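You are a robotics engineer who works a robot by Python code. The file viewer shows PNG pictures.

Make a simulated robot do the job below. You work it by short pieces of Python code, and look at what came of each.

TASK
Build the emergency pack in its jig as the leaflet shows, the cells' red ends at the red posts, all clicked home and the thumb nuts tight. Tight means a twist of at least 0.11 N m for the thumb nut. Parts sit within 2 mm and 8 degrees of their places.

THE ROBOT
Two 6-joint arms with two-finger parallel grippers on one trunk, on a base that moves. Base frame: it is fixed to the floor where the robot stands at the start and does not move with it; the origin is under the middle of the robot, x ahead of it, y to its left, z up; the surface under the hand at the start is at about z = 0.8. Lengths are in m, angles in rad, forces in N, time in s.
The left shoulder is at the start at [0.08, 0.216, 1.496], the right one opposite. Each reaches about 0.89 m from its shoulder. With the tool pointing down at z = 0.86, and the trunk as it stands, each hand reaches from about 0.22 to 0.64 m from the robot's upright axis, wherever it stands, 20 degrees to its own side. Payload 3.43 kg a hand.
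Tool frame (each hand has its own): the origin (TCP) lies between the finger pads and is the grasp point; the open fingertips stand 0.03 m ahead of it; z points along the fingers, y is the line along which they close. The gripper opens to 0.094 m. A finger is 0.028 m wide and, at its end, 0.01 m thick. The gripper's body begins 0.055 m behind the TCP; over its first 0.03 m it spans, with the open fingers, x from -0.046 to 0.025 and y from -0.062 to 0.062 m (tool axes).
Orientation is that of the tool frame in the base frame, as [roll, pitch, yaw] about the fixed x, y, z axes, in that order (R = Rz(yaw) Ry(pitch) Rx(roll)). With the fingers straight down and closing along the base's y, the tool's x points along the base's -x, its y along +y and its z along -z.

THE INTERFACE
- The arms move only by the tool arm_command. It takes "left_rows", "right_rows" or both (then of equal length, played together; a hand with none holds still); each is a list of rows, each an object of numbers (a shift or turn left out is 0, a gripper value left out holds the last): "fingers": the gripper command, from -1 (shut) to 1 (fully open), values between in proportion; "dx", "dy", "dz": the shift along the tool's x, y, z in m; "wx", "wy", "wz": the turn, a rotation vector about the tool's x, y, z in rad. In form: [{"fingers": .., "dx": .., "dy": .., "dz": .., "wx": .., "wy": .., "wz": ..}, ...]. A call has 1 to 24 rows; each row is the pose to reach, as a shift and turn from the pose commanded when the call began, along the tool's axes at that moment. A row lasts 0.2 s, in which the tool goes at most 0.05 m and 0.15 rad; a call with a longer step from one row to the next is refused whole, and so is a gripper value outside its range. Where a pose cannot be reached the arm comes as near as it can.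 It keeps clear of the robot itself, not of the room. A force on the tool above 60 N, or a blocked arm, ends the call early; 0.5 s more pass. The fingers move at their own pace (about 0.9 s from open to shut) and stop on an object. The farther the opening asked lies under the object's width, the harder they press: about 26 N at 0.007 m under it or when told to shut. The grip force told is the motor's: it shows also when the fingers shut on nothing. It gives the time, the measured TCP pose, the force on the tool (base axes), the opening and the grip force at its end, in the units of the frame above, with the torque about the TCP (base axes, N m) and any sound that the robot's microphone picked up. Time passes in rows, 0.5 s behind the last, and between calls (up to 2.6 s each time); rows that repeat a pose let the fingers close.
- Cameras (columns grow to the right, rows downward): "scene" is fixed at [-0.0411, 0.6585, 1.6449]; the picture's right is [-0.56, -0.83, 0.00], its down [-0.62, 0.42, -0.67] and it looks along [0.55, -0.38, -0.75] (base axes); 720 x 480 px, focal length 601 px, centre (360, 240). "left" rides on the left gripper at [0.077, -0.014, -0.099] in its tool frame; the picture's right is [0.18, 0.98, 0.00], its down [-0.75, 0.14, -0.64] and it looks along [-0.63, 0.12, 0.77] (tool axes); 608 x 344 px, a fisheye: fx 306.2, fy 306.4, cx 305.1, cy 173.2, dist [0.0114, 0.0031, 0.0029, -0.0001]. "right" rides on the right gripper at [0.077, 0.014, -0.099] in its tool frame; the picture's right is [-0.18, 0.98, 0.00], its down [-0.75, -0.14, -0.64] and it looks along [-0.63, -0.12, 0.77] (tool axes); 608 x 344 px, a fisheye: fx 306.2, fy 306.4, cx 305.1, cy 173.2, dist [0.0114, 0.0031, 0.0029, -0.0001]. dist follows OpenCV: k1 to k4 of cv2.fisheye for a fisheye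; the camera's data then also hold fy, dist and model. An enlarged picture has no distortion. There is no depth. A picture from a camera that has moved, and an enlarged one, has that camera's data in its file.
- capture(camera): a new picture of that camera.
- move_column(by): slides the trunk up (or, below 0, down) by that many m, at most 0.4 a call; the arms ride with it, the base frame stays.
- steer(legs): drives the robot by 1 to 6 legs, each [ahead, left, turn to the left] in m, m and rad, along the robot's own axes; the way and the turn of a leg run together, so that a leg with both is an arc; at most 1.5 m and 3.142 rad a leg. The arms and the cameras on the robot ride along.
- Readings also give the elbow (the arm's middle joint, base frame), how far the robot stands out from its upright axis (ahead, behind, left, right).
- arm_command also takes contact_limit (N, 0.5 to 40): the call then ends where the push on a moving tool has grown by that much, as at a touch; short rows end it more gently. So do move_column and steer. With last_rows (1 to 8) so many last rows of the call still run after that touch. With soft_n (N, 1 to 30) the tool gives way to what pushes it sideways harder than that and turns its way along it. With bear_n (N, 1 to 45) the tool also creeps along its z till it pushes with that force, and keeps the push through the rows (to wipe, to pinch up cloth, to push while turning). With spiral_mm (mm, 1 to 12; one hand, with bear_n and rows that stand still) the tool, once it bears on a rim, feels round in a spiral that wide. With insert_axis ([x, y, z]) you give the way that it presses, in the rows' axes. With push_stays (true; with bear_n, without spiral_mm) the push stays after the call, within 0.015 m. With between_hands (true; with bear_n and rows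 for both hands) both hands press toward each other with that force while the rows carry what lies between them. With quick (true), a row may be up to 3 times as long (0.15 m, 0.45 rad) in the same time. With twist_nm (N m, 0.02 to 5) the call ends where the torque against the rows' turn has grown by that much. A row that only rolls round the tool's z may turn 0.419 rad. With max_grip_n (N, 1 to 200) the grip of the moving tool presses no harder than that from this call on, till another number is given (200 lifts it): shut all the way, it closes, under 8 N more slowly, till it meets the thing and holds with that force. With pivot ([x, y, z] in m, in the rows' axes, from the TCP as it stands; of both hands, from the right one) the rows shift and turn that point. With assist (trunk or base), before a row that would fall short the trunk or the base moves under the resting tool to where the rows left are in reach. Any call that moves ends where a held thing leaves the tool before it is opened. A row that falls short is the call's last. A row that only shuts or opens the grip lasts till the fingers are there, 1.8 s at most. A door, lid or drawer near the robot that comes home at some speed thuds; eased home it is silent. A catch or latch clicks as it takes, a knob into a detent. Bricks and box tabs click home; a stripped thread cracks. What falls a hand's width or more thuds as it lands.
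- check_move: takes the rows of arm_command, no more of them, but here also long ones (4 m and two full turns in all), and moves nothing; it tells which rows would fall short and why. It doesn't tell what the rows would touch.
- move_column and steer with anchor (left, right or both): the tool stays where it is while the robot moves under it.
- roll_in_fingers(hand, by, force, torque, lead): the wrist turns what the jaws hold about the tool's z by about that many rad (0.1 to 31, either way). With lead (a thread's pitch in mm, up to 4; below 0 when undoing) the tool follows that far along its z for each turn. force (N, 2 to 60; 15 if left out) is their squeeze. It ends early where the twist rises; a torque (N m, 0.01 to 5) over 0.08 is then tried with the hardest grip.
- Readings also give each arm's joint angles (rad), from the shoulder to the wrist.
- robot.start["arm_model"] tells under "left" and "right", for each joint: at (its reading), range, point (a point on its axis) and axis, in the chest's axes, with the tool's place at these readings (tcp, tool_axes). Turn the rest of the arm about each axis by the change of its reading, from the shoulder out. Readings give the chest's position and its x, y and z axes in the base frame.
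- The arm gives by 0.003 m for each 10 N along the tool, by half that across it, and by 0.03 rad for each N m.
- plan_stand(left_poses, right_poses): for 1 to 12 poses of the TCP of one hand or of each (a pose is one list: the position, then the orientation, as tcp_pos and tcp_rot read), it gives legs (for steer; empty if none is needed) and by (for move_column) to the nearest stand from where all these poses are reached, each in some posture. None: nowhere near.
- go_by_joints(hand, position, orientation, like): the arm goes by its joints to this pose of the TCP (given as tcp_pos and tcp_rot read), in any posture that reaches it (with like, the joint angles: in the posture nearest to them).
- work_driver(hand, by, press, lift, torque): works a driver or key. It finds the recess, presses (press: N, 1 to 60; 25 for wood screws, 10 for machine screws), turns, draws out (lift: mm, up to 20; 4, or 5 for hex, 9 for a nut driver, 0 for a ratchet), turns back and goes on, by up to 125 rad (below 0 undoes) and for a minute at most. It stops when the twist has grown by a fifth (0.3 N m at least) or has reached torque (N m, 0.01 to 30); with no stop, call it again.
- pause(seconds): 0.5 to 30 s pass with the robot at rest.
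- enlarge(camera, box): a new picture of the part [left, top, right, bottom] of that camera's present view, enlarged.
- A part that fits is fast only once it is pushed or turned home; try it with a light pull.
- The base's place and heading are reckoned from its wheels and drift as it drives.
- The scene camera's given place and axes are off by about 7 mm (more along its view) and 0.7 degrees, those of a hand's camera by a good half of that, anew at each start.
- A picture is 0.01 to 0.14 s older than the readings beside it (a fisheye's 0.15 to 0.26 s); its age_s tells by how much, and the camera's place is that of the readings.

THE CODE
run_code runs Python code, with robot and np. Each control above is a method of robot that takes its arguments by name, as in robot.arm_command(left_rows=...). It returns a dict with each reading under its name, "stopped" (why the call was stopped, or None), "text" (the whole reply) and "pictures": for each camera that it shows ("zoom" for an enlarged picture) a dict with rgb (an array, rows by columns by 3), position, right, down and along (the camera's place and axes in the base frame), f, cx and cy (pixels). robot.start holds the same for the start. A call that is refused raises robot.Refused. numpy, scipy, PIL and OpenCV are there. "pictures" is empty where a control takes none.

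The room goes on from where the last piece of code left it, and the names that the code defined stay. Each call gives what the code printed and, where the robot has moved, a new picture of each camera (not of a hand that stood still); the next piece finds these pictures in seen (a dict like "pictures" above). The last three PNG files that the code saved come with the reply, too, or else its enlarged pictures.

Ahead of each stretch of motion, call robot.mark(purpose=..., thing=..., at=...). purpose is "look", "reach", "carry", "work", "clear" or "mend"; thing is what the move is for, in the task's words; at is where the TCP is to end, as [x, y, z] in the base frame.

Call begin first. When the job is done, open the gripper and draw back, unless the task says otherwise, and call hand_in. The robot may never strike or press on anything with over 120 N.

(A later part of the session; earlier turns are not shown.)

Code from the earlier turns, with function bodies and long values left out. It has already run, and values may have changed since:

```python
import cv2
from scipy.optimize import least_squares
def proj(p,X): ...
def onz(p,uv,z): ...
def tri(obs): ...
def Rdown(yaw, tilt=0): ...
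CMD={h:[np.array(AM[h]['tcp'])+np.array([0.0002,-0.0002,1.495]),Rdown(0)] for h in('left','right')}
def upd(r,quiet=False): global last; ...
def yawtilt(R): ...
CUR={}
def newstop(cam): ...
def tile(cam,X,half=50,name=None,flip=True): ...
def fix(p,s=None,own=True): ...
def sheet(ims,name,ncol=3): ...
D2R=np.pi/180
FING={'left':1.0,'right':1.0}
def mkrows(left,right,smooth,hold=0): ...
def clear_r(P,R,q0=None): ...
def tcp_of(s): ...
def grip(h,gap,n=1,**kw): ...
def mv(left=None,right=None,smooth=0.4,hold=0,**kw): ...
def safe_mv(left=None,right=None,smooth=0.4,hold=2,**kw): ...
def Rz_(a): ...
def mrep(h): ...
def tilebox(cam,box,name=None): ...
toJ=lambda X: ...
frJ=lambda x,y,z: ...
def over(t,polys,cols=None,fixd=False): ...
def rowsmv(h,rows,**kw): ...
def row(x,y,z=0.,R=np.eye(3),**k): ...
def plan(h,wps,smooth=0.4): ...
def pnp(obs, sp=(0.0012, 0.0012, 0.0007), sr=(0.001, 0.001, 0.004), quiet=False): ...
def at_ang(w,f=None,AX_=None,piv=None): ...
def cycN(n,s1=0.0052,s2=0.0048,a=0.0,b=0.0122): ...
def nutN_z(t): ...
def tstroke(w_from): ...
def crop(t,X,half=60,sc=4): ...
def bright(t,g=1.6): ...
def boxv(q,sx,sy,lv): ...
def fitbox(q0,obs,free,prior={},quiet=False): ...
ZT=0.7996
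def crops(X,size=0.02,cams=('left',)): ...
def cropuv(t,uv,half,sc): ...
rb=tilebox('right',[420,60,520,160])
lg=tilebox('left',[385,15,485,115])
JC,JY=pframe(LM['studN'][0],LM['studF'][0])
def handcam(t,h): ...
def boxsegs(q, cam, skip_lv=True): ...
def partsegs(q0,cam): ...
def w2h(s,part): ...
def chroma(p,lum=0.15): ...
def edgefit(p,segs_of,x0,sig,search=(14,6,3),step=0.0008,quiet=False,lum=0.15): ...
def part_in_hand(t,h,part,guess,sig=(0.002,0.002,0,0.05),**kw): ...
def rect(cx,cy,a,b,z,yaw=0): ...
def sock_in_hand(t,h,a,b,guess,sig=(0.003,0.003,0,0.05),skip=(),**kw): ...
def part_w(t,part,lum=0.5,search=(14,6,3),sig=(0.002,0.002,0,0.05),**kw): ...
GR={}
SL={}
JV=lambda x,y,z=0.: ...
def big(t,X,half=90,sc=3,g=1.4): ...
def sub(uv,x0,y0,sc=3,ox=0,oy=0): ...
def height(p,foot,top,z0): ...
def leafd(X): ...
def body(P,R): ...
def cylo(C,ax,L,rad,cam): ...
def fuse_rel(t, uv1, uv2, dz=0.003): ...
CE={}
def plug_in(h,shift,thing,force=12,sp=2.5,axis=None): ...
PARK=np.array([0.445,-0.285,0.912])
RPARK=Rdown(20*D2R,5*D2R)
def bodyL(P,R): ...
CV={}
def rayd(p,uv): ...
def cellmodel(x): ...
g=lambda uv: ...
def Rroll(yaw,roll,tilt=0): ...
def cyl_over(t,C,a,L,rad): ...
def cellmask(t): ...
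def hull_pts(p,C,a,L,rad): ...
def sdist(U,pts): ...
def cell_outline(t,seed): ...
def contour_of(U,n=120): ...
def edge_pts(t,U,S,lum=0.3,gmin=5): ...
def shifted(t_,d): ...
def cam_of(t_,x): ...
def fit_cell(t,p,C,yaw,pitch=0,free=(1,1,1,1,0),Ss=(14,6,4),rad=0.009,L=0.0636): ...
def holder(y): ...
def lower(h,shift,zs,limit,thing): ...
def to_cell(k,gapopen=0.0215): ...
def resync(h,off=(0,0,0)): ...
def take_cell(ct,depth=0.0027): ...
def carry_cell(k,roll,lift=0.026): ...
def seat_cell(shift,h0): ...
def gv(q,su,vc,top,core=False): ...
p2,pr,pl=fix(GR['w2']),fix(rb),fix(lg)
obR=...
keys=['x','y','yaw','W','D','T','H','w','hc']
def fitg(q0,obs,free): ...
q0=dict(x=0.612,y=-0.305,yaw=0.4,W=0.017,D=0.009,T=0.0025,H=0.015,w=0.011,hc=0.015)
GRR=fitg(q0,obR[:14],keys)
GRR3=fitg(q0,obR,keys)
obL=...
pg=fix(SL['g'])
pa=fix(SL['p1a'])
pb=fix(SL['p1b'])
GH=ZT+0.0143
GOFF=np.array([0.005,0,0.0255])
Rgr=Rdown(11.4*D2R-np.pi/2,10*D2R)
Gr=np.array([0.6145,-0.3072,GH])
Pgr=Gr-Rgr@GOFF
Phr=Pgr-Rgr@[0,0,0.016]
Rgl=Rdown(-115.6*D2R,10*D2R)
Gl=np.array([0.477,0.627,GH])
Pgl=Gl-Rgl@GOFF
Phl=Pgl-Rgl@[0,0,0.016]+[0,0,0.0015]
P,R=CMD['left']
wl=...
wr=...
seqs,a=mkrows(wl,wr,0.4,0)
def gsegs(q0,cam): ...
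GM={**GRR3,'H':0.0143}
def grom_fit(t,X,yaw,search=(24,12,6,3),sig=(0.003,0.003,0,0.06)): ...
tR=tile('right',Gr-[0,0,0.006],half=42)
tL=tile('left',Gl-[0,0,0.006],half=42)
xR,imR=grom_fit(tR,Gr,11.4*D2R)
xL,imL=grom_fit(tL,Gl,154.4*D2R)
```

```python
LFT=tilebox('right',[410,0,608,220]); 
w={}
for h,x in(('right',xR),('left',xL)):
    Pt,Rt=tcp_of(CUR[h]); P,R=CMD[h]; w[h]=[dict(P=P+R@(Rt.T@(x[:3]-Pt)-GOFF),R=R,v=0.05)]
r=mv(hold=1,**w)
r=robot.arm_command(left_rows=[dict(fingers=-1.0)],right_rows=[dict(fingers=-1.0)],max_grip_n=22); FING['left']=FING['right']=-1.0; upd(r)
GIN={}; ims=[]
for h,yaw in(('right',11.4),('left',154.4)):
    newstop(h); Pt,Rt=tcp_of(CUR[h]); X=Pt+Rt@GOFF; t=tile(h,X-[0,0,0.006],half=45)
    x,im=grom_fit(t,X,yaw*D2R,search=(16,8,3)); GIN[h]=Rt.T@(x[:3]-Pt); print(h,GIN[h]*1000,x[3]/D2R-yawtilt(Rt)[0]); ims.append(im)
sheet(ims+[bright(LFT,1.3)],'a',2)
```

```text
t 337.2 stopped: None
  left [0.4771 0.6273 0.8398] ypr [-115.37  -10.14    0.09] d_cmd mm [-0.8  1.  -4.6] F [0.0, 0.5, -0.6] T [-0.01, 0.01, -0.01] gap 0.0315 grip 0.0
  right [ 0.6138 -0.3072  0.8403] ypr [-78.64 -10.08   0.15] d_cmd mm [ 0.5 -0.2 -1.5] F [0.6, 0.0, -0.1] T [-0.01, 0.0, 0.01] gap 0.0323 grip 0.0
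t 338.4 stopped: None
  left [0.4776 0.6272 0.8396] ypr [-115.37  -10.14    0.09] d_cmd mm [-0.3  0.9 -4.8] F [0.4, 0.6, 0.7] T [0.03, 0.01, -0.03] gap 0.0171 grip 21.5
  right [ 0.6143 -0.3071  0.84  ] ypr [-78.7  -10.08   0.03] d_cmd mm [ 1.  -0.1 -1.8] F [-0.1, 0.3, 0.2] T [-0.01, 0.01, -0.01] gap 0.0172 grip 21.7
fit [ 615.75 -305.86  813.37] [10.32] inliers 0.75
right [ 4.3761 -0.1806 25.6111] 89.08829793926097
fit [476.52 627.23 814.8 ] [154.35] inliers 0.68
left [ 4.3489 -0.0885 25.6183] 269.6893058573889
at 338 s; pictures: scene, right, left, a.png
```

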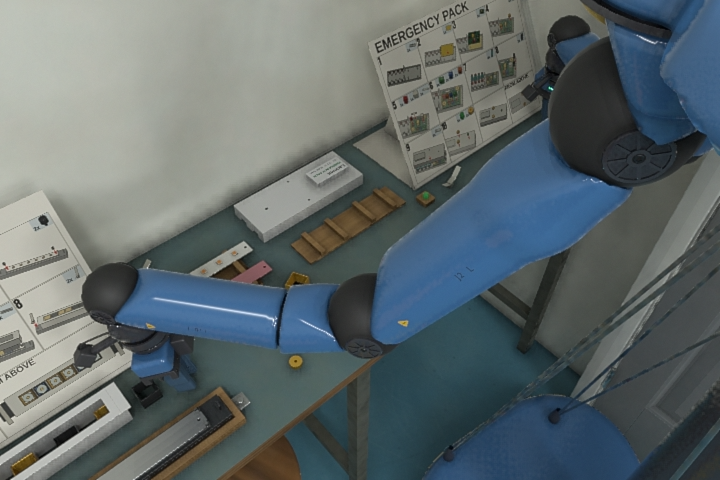

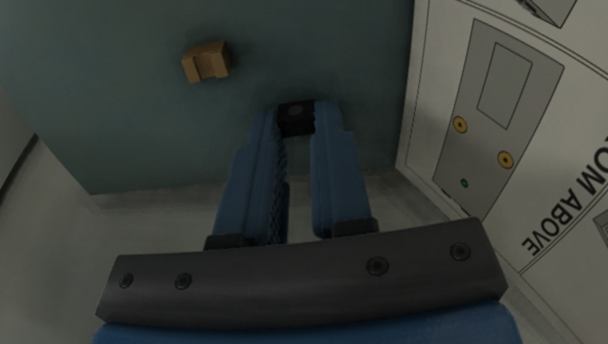

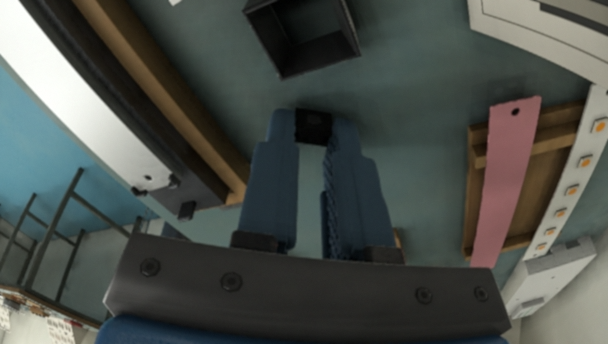

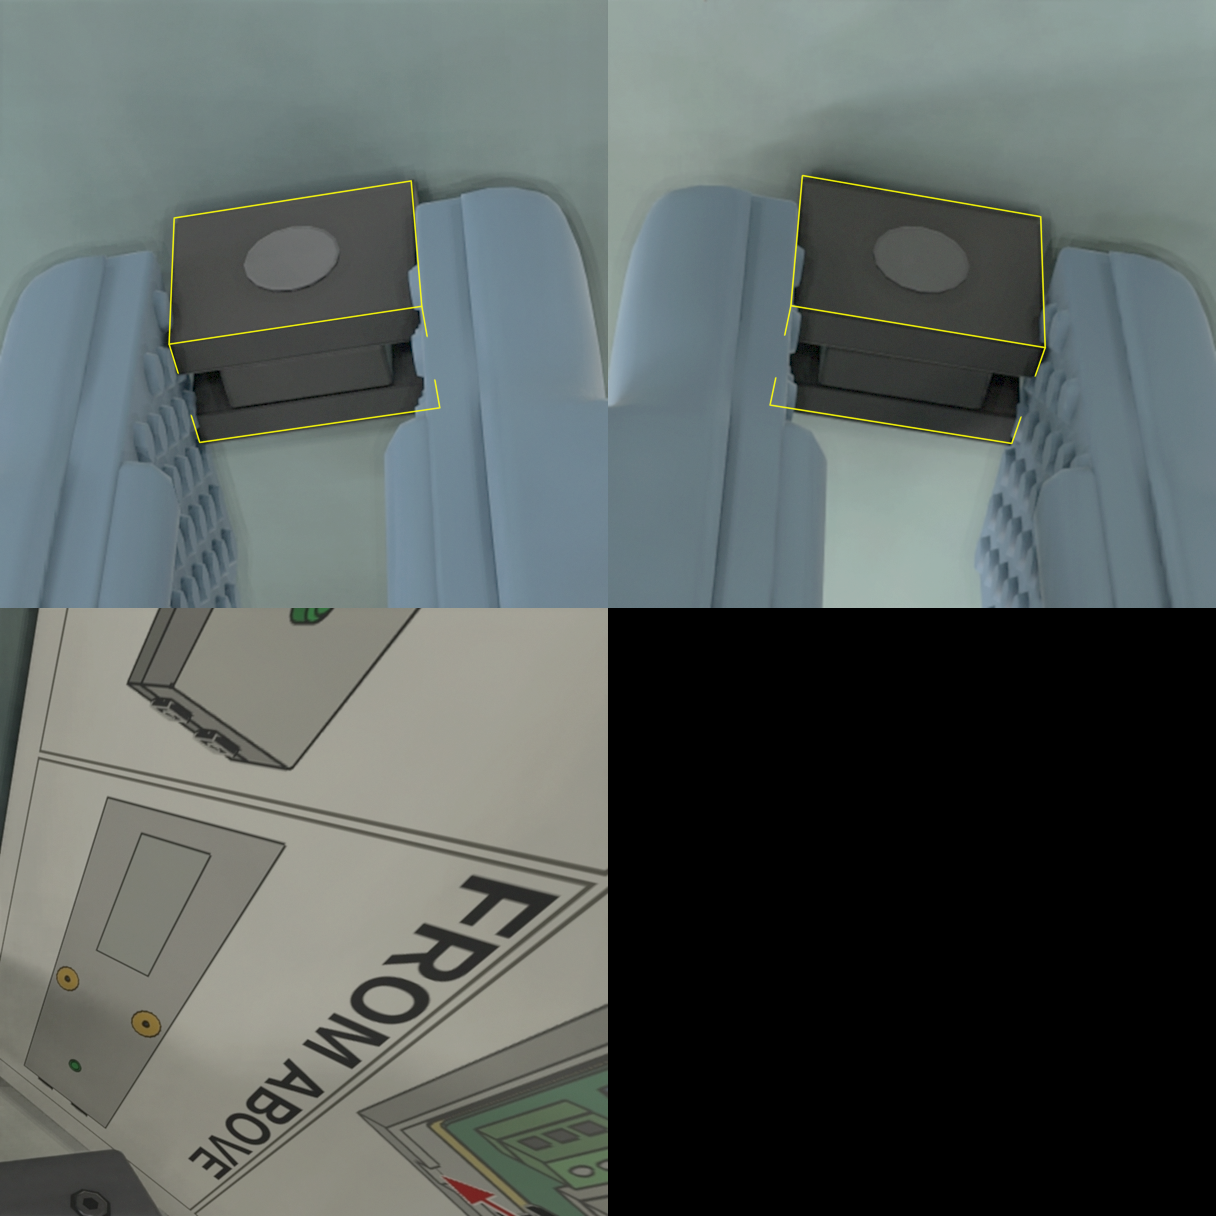

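```python
CMD['left'][0]=CMD['left'][0]+[0,0.0005,-0.003]
Rs=Rdown(JY-np.pi/2,10*D2R)
P,R=CMD['right']; P2,R2=CMD['left']
Ph=frJ(-20,-58.4,816+9+14.3)-Rs@GIN['right']+[0,0,0.001]; print(Ph,clear_r(Ph,Rs))
wr=[dict(P=P+[-0.002,0.004,0.028],R=R,v=0.08),dict(P=Ph+[0.015,-0.02,0.005],R=Rs,v=0.12),dict(P=Ph,R=Rs,v=0.06)]
wl=[dict(P=P2+[0,-0.002,0.035],R=R2,v=0.1),dict(P=np.array([0.50,0.50,0.89]),R=Rdown(-106*D2R,10*D2R),v=0.2),dict(P=np.array([0.52,0.13,0.892]),R=Rs,v=0.2)]
robot.mark(purpose='carry',thing='grommets',at=[float(v) for v in Ph-[0,0,0.016]])
r=safe_mv(left=wl,right=wr)
t=tilebox('right',[245,55,345,155])
def slot(x): return [rect(x+sx*12.5,-58.4,6,1.45,816) for sx in(-1,1)]+[rect(x,-58.4,6.5,1.45,810)]
sheet([bright(t,1.5),over(t,slot(-20))],'a',2)
```

```text
[ 0.4911 -0.1563  0.8663] {'ikerr': np.float64(0.0), 'q': array([-0.08, -0.04,  0.  ,  1.91, -0.18, -1.86,  1.47]), 'fore': np.float64(0.156), 'elbow': np.float64(0.179), 'wrist_wall': np.float64(0.265), 'body_wall': np.float64(0.194), 'body_frame': np.float64(0.182)}
NOT MOVED left hand would fall short: row 7, 8 (row 7: joint 5 at its end (1 is at the shoulder); short by 0.01 m and 0.017 rad; another posture of the arm reaches the last pose; with assist the robot looks for a place from which the rows are in reach)
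at 338 s; pictures: scene, a.png
```

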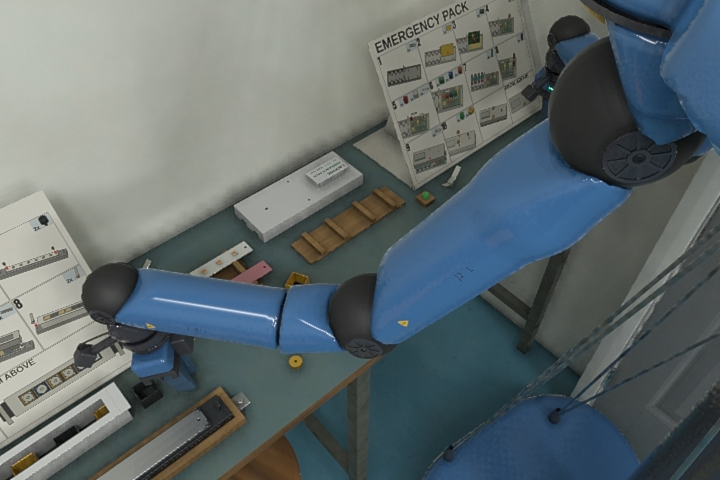

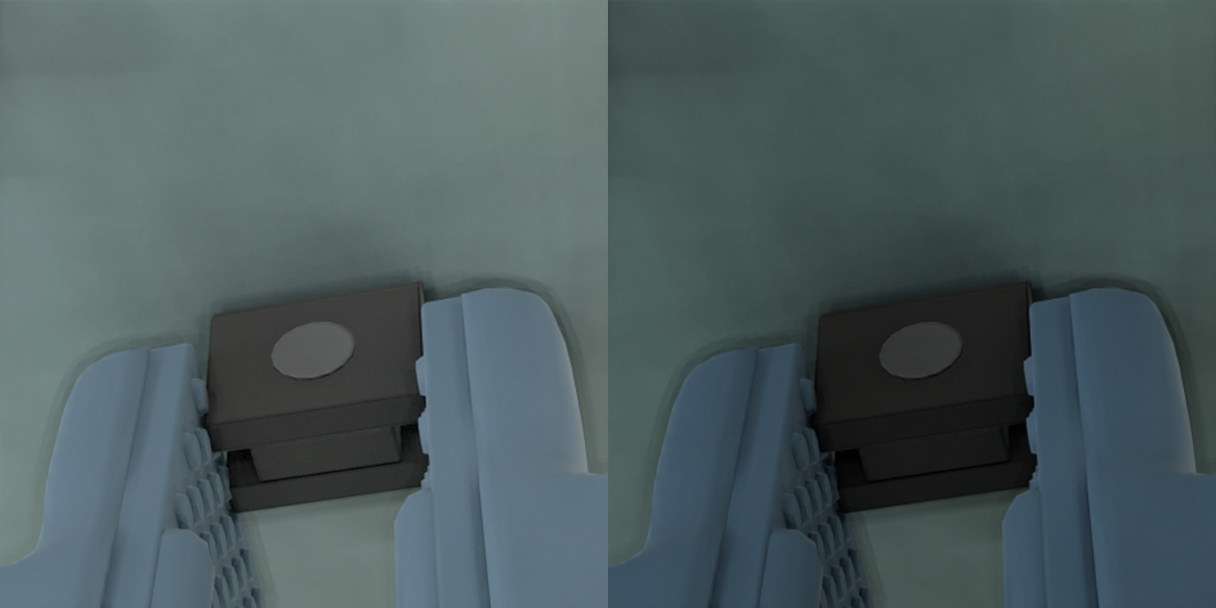

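```python
wl=[dict(P=P2+[0,-0.002,0.030],R=R2,v=0.1),dict(P=np.array([0.495,0.48,0.873]),R=Rdown(-100*D2R,10*D2R),v=0.2),dict(P=np.array([0.51,0.30,0.876]),R=Rs,v=0.2),dict(P=np.array([0.525,0.13,0.892]),R=Rs,v=0.2)]
r=safe_mv(left=wl,right=wr)
t=tilebox('right',[245,55,345,155])
sheet([bright(t,1.5),over(t,slot(-20))],'a',2)
```

```text
t 342.1 stopped: None
  left [0.5247 0.1312 0.8938] ypr [-82.2  -10.37  -0.15] d_cmd mm [-0.3  1.2  1.8] F [0.2, -0.5, -0.1] T [0.01, -0.01, -0.01] gap 0.0171 grip 21.2
  right [ 0.491  -0.1569  0.8638] ypr [-82.14  -9.97  -0.15] d_cmd mm [-0.1 -0.6 -2.5] F [0.1, -0.7, 0.9] T [0.02, 0.03, -0.03] gap 0.0172 grip 21.6
at 342 s; pictures: scene, right, left, a.png
```

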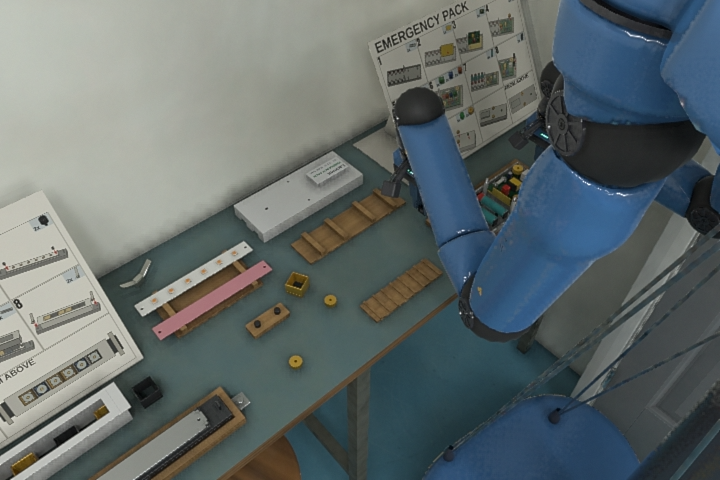

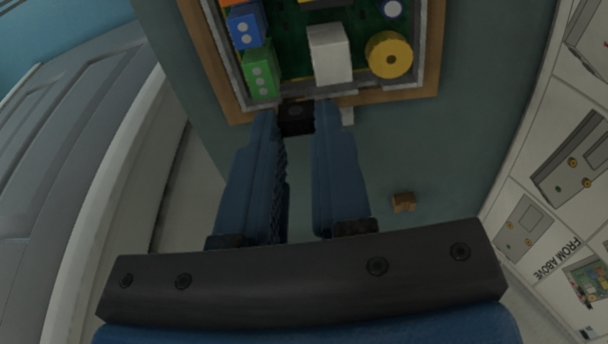

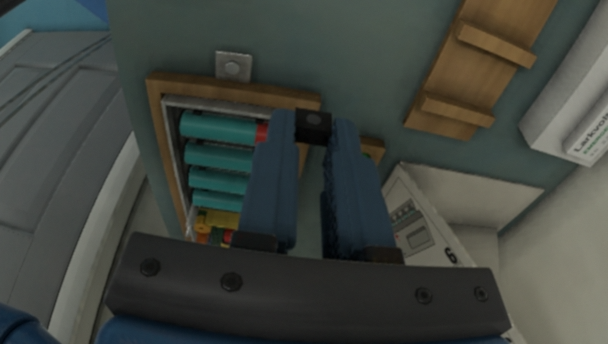

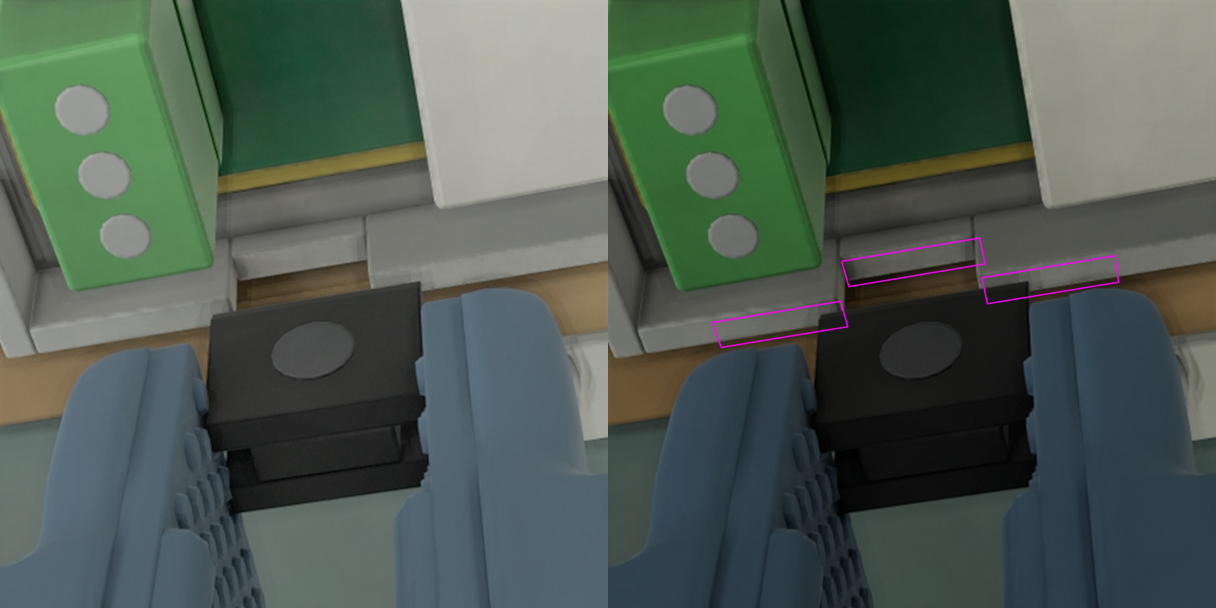

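```python
Pt,Rt=tcp_of(CUR['right']); p=fix(t); G=Pt+Rt@GIN['right']; print(Pt,toJ(G))
A=np.array([toJ(onz(p,uv,G[2]-0.0143)) for uv in[(213,314),(420,282)]]); print('grommet',A,A.mean(0)-[0,4.85,0])
B=np.array([toJ(onz(p,uv,0.816)) for uv in[(226,293),(369,264),(33,325),(600,233)]]); print('wall inner top',B,B[:2].mean(0)-[0,1.45,0])
print('wall outer',[toJ(onz(p,uv,0.816)) for uv in[(38,353),(600,260)]])
print('slot bottom',[toJ(onz(p,uv,0.810)) for uv in[(234,257),(363,236),(238,280),(365,260)]])
print('green screws',[toJ(onz(p,uv,0.8356)) for uv in[(82,110),(104,175),(124,236)]])
CV['w1']=tilebox('left',[500,30,608,190]); CE['fin']=tilebox('left',[160,90,290,220]); sheet([bright(CV['w1'],1.2),bright(CE['fin'],1.4)],'b',2)
```

```text
[ 0.4928 -0.155   0.8639] [-18.23 -57.38 837.95]
grommet [[-26.92 -52.41 823.65]
 [ -9.   -52.64 823.65]] [-17.96  -57.375 823.65 ]
wall inner top [[-26.82 -56.02 816.  ]
 [-13.64 -55.48 816.  ]
 [-44.89 -56.   816.  ]
 [  6.85 -56.26 816.  ]] [-20.23 -57.2  816.  ]
wall outer [array([-45.46, -59.16, 816.  ]), array([  6.65, -59.1 , 816.  ])]
slot bottom [array([-26.33, -56.56, 810.  ]), array([-14.22, -56.65, 810.  ]), array([-26.56, -59.13, 810.  ]), array([-14.5 , -59.27, 810.  ])]
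green screws [array([-29.12, -24.97, 835.6 ]), array([-29.11, -30.21, 835.6 ]), array([-29.15, -35.45, 835.6 ])]
at 342 s; pictures: b.png
```

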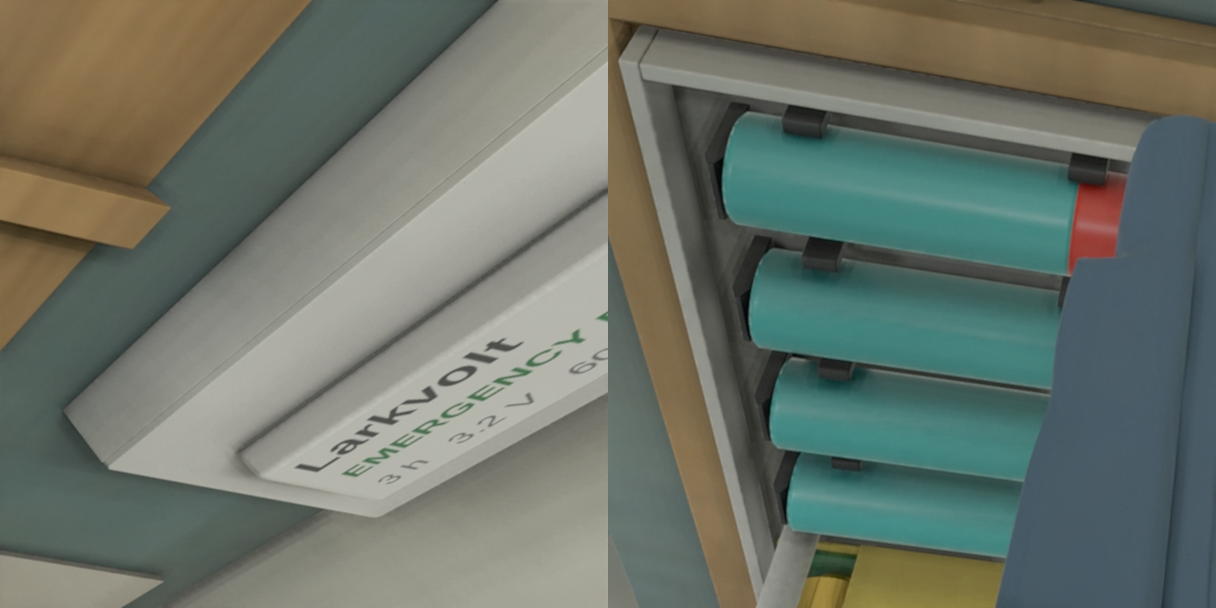

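```python
r=plug_in('right',JV(-2.3,-0.2,-5),'grommet',force=12,sp=2.5)
t=tilebox('right',[245,55,345,155]); sheet([bright(t,1.6)],'a',2)
```

```text
t 343.0 stopped: None
  left [0.5247 0.1313 0.8937] ypr [-82.2  -10.37  -0.15] d_cmd mm [-0.3  1.3  1.7] F [0.9, -0.1, -1.2] T [-0.03, 0.0, 0.0] gap 0.0171 grip 20.9
  right [ 0.4904 -0.157   0.8593] ypr [-82.14  -9.97  -0.15] d_cmd mm [ 1.5 -0.2 -2. ] F [-0.2, -0.2, 0.7] T [-0.02, 0.0, 0.01] gap 0.0172 grip 21.4
t 360.5 stopped: None
  left [0.5248 0.1313 0.8934] ypr [-82.2  -10.37  -0.03] d_cmd mm [-0.2  1.3  1.4] F [1.0, -0.5, -0.8] T [0.01, -0.02, -0.01] gap 0.0171 grip 21.0
  right [ 0.4912 -0.1578  0.8517] ypr [-81.97  -9.97  -0.09] d_cmd mm [ 2.3 -1.  -9.6] F [-2.0, 4.1, 7.5] T [0.15, 0.11, -0.03] gap 0.0171 grip 21.1
   | the right tool went since the first touch: [0.0006, -0.0009, 0.0]
   mean force, tool axes [-1.44  0.33 -7.5 ]
at 360 s; pictures: scene, right, a.png
```

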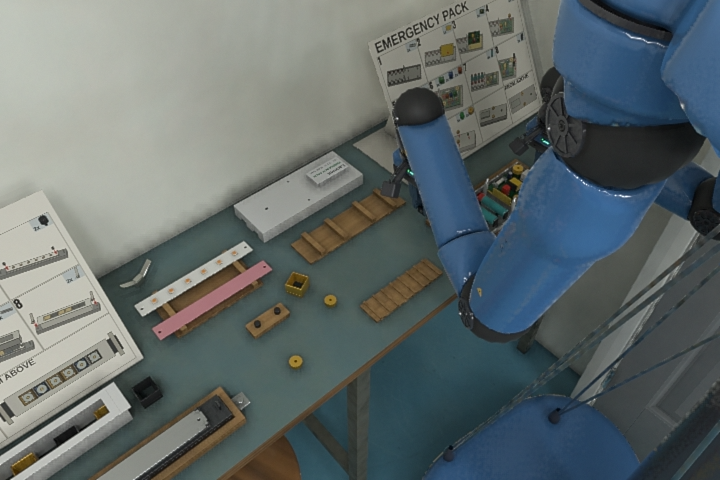

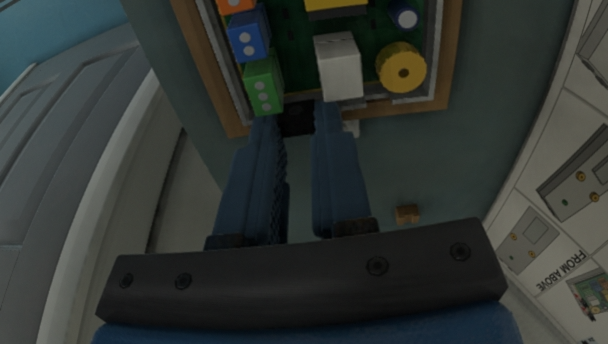

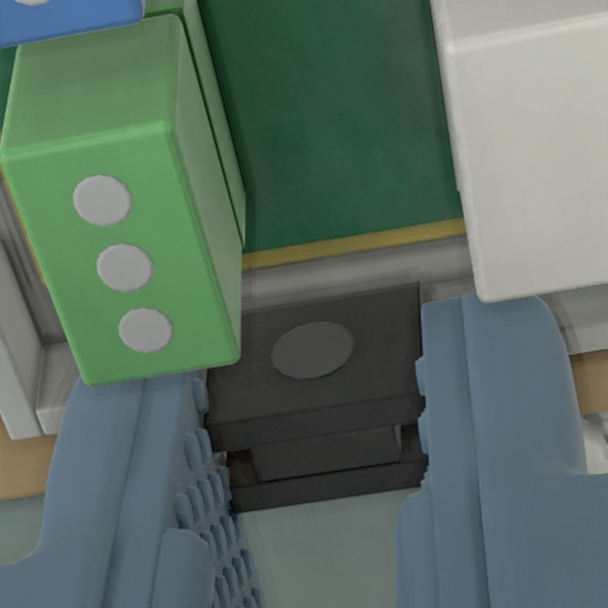

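```python
Pt,Rt=tcp_of(CUR['right']); p=fix(t); G=Pt+Rt@GIN['right']; print(Pt,toJ(G))
A=np.array([toJ(onz(p,uv,G[2])) for uv in[(210,423),(421,394)]]); print('grommet top front',A,A.mean(0)-[0,4.85,0])
S=np.array([toJ(onz(p,uv,0.8356)) for uv in[(103,200),(124,267),(146,330)]]); print('green screws',S,np.diff(S[:,1]),'slot by them',S[1]+[8.8,-27.4,0])
print('wall',[toJ(onz(p,uv,0.816)) for uv in[(36,405),(42,435),(600,321),(600,351)]])
tt=tilebox('right',[272,95,324,142]); im=tt['rgb'].astype(float); im=np.clip((im/255)**0.55*330,0,255).astype(np.uint8); sheet([cv2.resize(im,None,fx=2,fy=2,interpolation=cv2.INTER_CUBIC)],'a',1)
```

```text
[ 0.4923 -0.1566  0.851 ] [-18.94 -58.8  825.02]
grommet top front [[-27.5  -53.75 825.02]
 [-10.4  -54.09 825.02]] [-18.95 -58.77 825.02]
green screws [[-27.39 -25.63 835.6 ]
 [-27.48 -30.82 835.6 ]
 [-27.41 -36.09 835.6 ]] [-5.19 -5.27] slot by them [-18.68 -58.22 835.6 ]
wall [array([-43.71, -56.37, 816.  ]), array([-44.25, -59.69, 816.  ]), array([  4.68, -56.78, 816.  ]), array([  4.47, -59.9 , 816.  ])]
at 360 s; pictures: a.png
```

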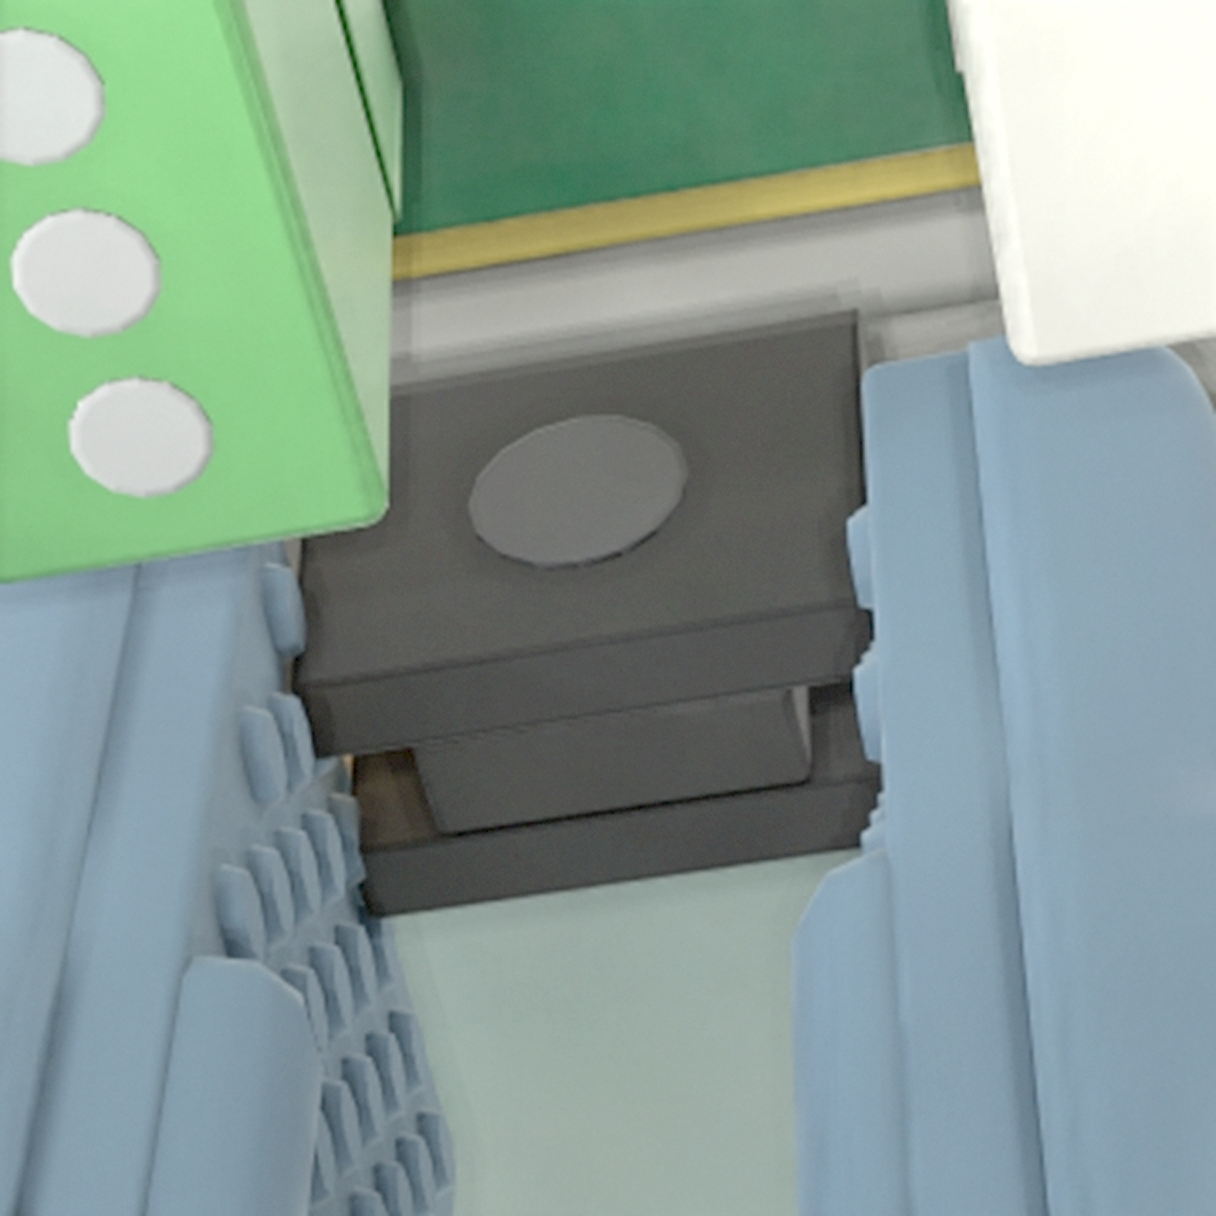

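```python
P,R=CMD['right']
r=rowsmv('right',[row(0,0,-z/1000,R=R.T) for z in(1.5,3,4.5,6,7.5,9,10)],contact_limit=17); CMD['right'][1]=R
newstop('right'); t=tilebox('right',[245,55,345,155]); sheet([bright(t,1.6)],'a',2)
```

```text
t 362.3 stopped: stopped in row 6 (right hand): the force on the tool changed by as much as was asked; the commanded pose now lies on the row's line, as far along as the tool got
  left [0.5248 0.131  0.8936] ypr [-82.2  -10.37  -0.03] d_cmd mm [-0.2  1.   1.6] F [0.4, 0.0, -0.4] T [0.02, 0.01, 0.0] gap 0.0171 grip 21.4
  right [ 0.4915 -0.1579  0.8515] ypr [-82.37  -9.85   0.09] d_cmd mm [0. 0. 0.] F [-2.6, 3.2, 2.0] T [0.1, 0.1, 0.0] gap 0.0171 grip 20.5
at 362 s; pictures: scene, a.png
```

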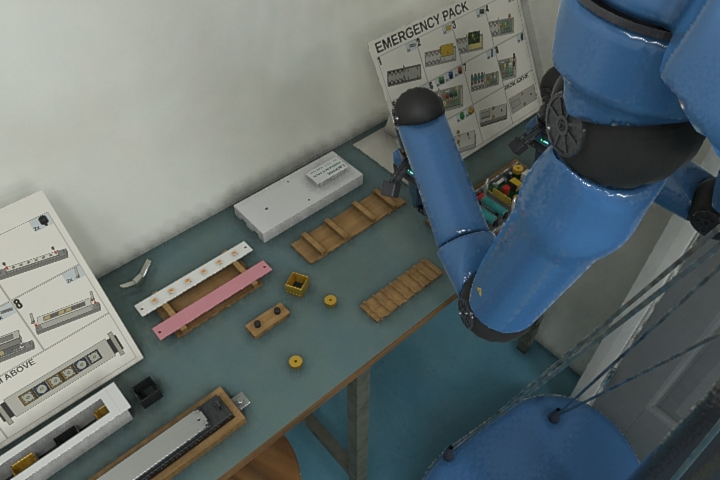

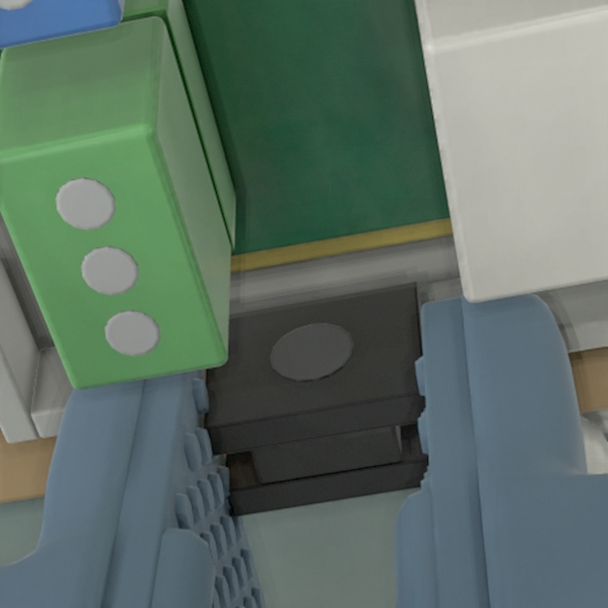

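```python
Pl=frJ(20,-58,825)-Rs@GIN['left']; print(Pl,[np.round(b,3) for b in bodyL(Pl,Rs)])
for PK,RK in((np.array([0.445,-0.287,0.908]),Rdown(7.5*D2R,5*D2R)),(PARK,RPARK)):
    print([np.round(b,3) for b in body(PK,RK)[:4]],clear_r(PK,RK))
P,R=CMD['right']; P2,R2=CMD['left']
PK,RK=np.array([0.445,-0.287,0.908]),Rdown(7.5*D2R,5*D2R)
Ph=frJ(20,-58,816+9+14.3)-Rs@GIN['left']+[0,0,0.0]
wr=[dict(P=P+[0,0,0.02],R=R,v=0.08),dict(P=np.array([0.478,-0.225,0.89]),R=Rdown(-50*D2R,8*D2R),v=0.2,w=0.7,gap=0.03),dict(P=PK,R=RK,v=0.2,w=0.7)]
wl=[dict(P=np.array([0.525,0.05,0.902]),R=Rs,v=0.09),dict(P=np.array([0.528,-0.07,0.902]),R=Rs,v=0.11),dict(P=Ph+[0,0.002,0.018],R=Rs,v=0.11),dict(P=Ph,R=Rs,v=0.06)]
seqs,a=mkrows(wl,wr,0.4,2); print(len(seqs['left']),robot.check_move(**a)['text'])
for (pl,Rl1,_),(pr,Rr1,_) in zip(seqs['left'],seqs['right']): print(toJ(pl+Rl1@GIN['left']-[0,0,0.0143]).round(0),np.round(pr,3),round(min(b[1] for b in bodyL(pl,Rl1))-max(b[1] for b in body(pr,Rr1)),3), clear_r(pr,Rr1)['body_wall'])
```

```text
[ 0.5306 -0.1506  0.851 ] [array([ 0.597, -0.178,  0.913]), array([ 0.474, -0.194,  0.913]), array([ 0.587, -0.106,  0.9  ]), array([ 0.464, -0.122,  0.9  ]), array([ 0.482, -0.04 ,  0.932]), array([ 0.521, -0.035,  0.932])]
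[array([ 0.477, -0.216,  0.967]), array([ 0.494, -0.347,  0.967]), array([ 0.404, -0.226,  0.96 ]), array([ 0.421, -0.357,  0.96 ])] {'ikerr': np.float64(0.0), 'q': array([ 0.46, -0.07,  0.  ,  2.09,  0.05, -1.95, -0.57]), 'fore': np.float64(0.073), 'elbow': np.float64(0.183), 'wrist_wall': np.float64(0.106), 'body_wall': np.float64(0.04), 'body_frame': np.float64(0.064)}
[array([ 0.461, -0.209,  0.971]), array([ 0.506, -0.333,  0.971]), array([ 0.392, -0.234,  0.964]), array([ 0.437, -0.358,  0.964])] {'ikerr': np.float64(0.0), 'q': array([ 0.47, -0.06,  0.  ,  2.1 ,  0.07, -1.97, -0.79]), 'fore': np.float64(0.073), 'elbow': np.float64(0.181), 'wrist_wall': np.float64(0.104), 'body_wall': np.float64(0.036), 'body_frame': np.float64(0.057)}
20 every row is in reach
[ 51. 217. 852.] [ 0.492 -0.158  0.855] 0.121 0.193
[ 49. 205. 854.] [ 0.491 -0.16   0.865] 0.11 0.19
[ 47. 188. 856.] [ 0.489 -0.169  0.874] 0.102 0.175
[ 45. 171. 858.] [ 0.486 -0.185  0.879] 0.101 0.152
[ 42. 154. 860.] [ 0.483 -0.201  0.883] 0.103 0.129
[ 40. 136. 861.] [ 0.48  -0.216  0.888] 0.105 0.108
[ 38. 115. 862.] [ 0.476 -0.228  0.891] 0.103 0.091
[ 36.  95. 862.] [ 0.471 -0.237  0.894] 0.1 0.079
[ 33.  74. 862.] [ 0.467 -0.246  0.896] 0.097 0.069
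[ 31.  53. 862.] [ 0.463 -0.254  0.898] 0.096 0.06
[ 29.  32. 861.] [ 0.458 -0.262  0.901] 0.086 0.053
[ 27.  12. 859.] [ 0.454 -0.271  0.903] 0.076 0.047
[ 25.  -8. 854.] [ 0.449 -0.279  0.906] 0.068 0.043
[ 23. -29. 850.] [ 0.446 -0.285  0.907] 0.051 0.041
[ 21. -47. 844.] [ 0.445 -0.287  0.908] 0.033 0.04
[ 20. -56. 835.] [ 0.445 -0.287  0.908] 0.024 0.04
[ 20. -58. 828.] [ 0.445 -0.287  0.908] 0.022 0.04
[ 20. -58. 825.] [ 0.445 -0.287  0.908] 0.022 0.04
[ 20. -58. 825.] [ 0.445 -0.287  0.908] 0.022 0.04
[ 20. -58. 825.] [ 0.445 -0.287  0.908] 0.022 0.04
at 362 s; pictures: scene
```

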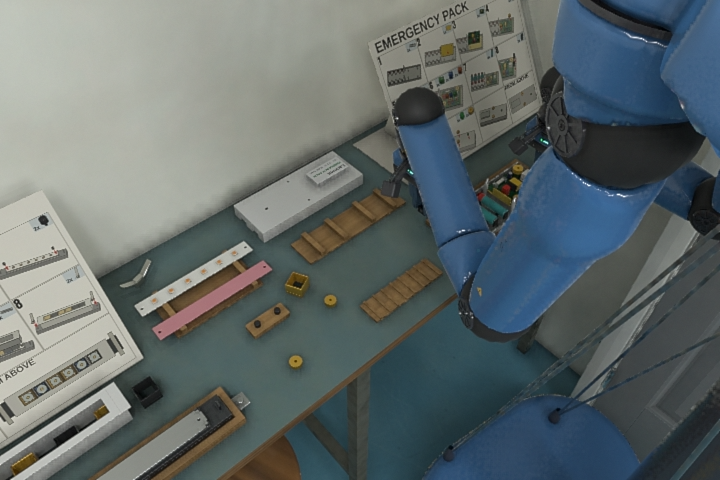

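```python
robot.mark(purpose='clear',thing='grommet',at=[float(v) for v in PK])
r=grip('right',0.025,max_grip_n=200)
robot.mark(purpose='carry',thing='grommet',at=[float(v) for v in Pl])
r=safe_mv(left=wl,right=wr)
t=tilebox('left',[265,55,365,155]); tr=tile('right',frJ(0,-58,818),half=40); tr2=tile('right',frJ(-20,-58,818),half=18)
sheet([bright(t,1.5),over(t,slot(20)),bright(tr,1.6),bright(tr2,1.8)],'a',2)
```

```text
t 363.9 stopped: None
  left [0.5245 0.1302 0.8948] ypr [-82.2  -10.37  -0.15] d_cmd mm [-0.5  0.2  2.8] F [0.0, -0.8, 0.7] T [-0.01, 0.02, -0.01] gap 0.0171 grip 20.9
  right [ 0.4908 -0.1566  0.8508] ypr [-82.31  -9.8   -0.09] d_cmd mm [-0.7  1.3 -0.7] F [-0.2, -0.5, -0.9] T [-0.01, -0.03, 0.01] gap 0.0254 grip 0.1
t 367.9 stopped: None
  left [ 0.5318 -0.1505  0.8689] ypr [-82.2  -10.37  -0.15] d_cmd mm [1.2 0.1 3.6] F [0.1, 0.4, -0.3] T [0.05, 0.01, 0.0] gap 0.0171 grip 21.0
  right [ 0.4453 -0.2892  0.9065] ypr [ 7.77 -5.1  -0.03] d_cmd mm [ 0.3 -2.2 -1.5] F [0.2, 0.2, -0.9] T [0.0, 0.01, -0.02] gap 0.0305 grip 0.1
at 368 s; pictures: scene, right, left, a.png
```

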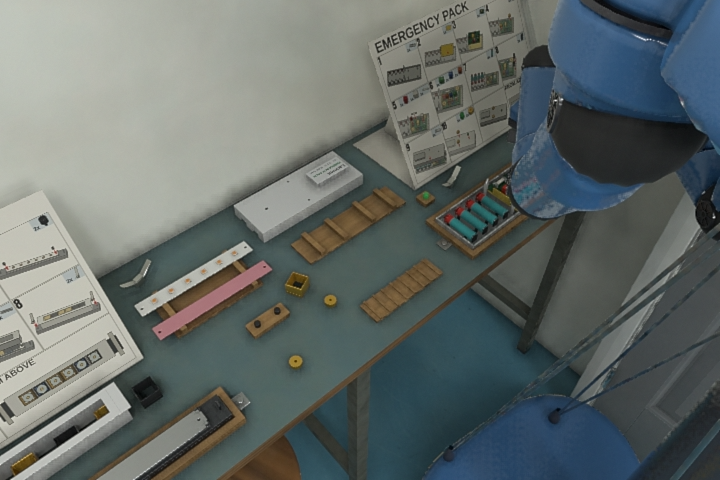

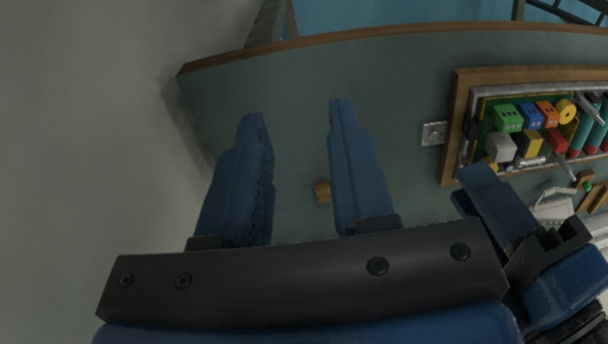

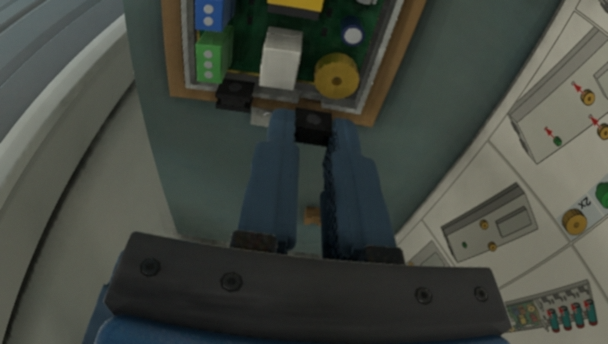

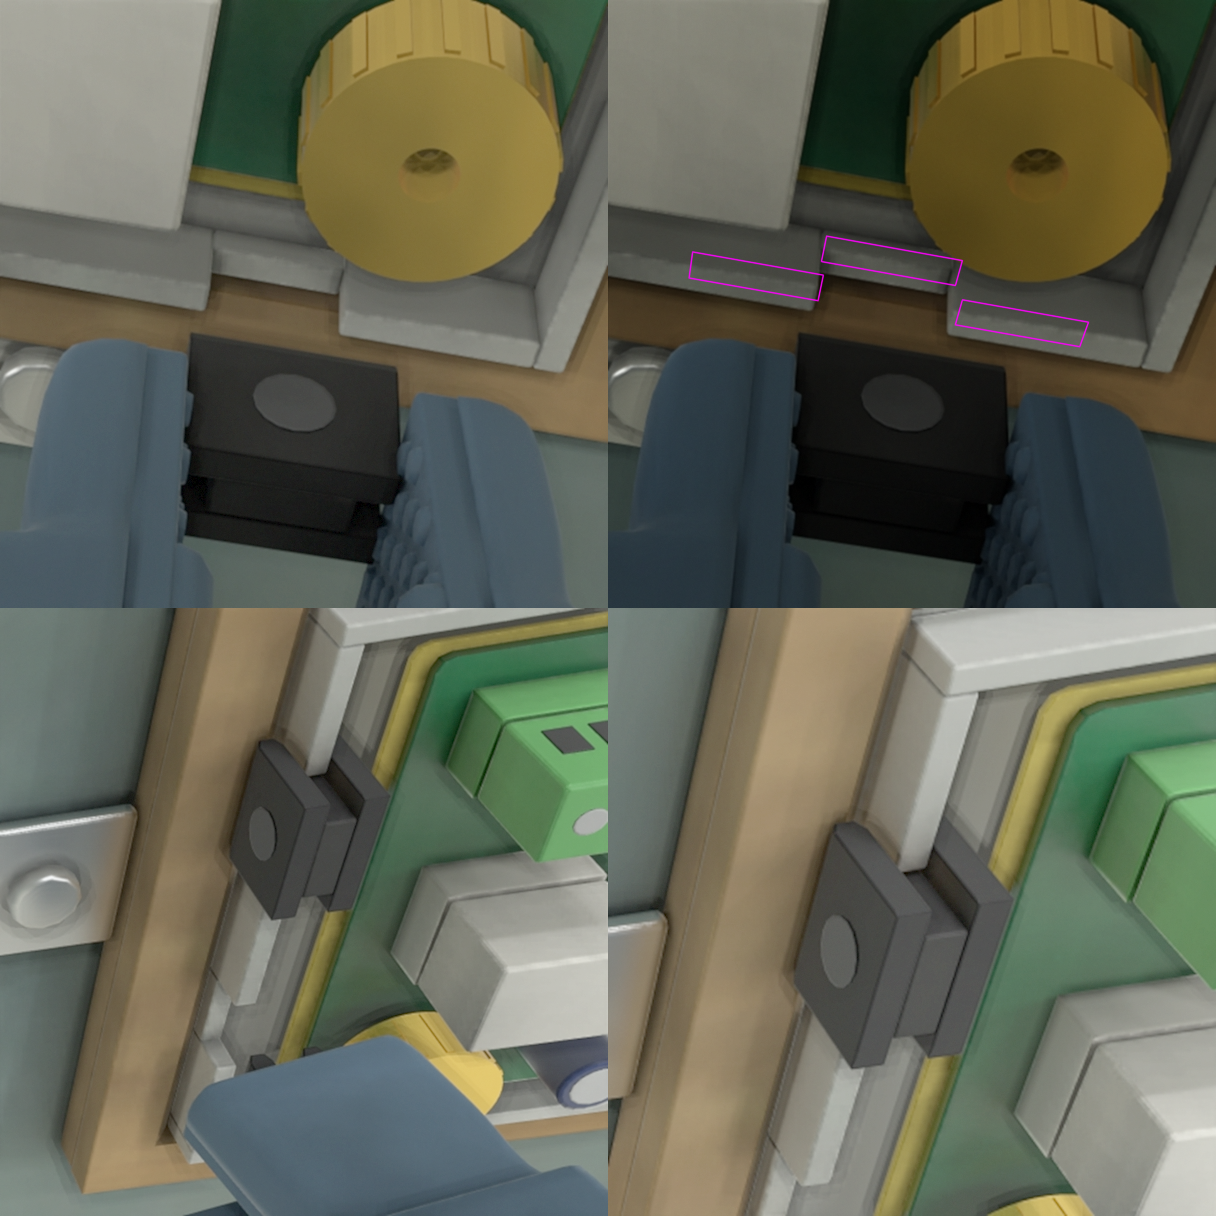

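```python
Pt,Rt=tcp_of(CUR['left']); p=fix(t); G=Pt+Rt@GIN['left']; print(Pt,toJ(G))
A=np.array([toJ(onz(p,uv,G[2]-0.0143)) for uv in[(191,334),(396,367)]]); print('grommet',A,A.mean(0)-[0,4.85,0])
B=np.array([toJ(onz(p,uv,0.816)) for uv in[(206,309),(340,333),(534,366),(0,277)]]); print('wall outer top',B,B[:2].mean(0)+[0,1.5,0])
print('slot bottom outer',[toJ(onz(p,uv,0.8106)) for uv in[(212,273),(337,294)]],'foot',[toJ(onz(p,uv,0.807)) for uv in[(214,231)]])
tl=tilebox('left',[205,70,265,130]); tr3=tile('right',frJ(20,-58,820),half=18)
g2=lambda t_: np.clip((t_['rgb']/255)**0.6*330,0,255).astype(np.uint8)
sheet([g2(tl),g2(tr2),g2(tr3)],'a',2)
```

```text
[ 0.5312 -0.1504  0.8695] [ 20.55 -58.08 843.55]
grommet [[ 11.57 -53.66 829.25]
 [ 29.36 -53.4  829.25]] [ 20.465 -58.38  829.25 ]
wall outer top [[ 13.34 -60.9  816.  ]
 [ 26.11 -60.96 816.  ]
 [ 44.95 -60.85 816.  ]
 [ -5.79 -61.36 816.  ]] [ 19.725 -59.43  816.   ]
slot bottom outer [array([ 13.6 , -60.77, 810.6 ]), array([ 25.71, -60.63, 810.6 ])] foot [array([ 13.24, -58.62, 807.  ])]
at 368 s; pictures: a.png
```

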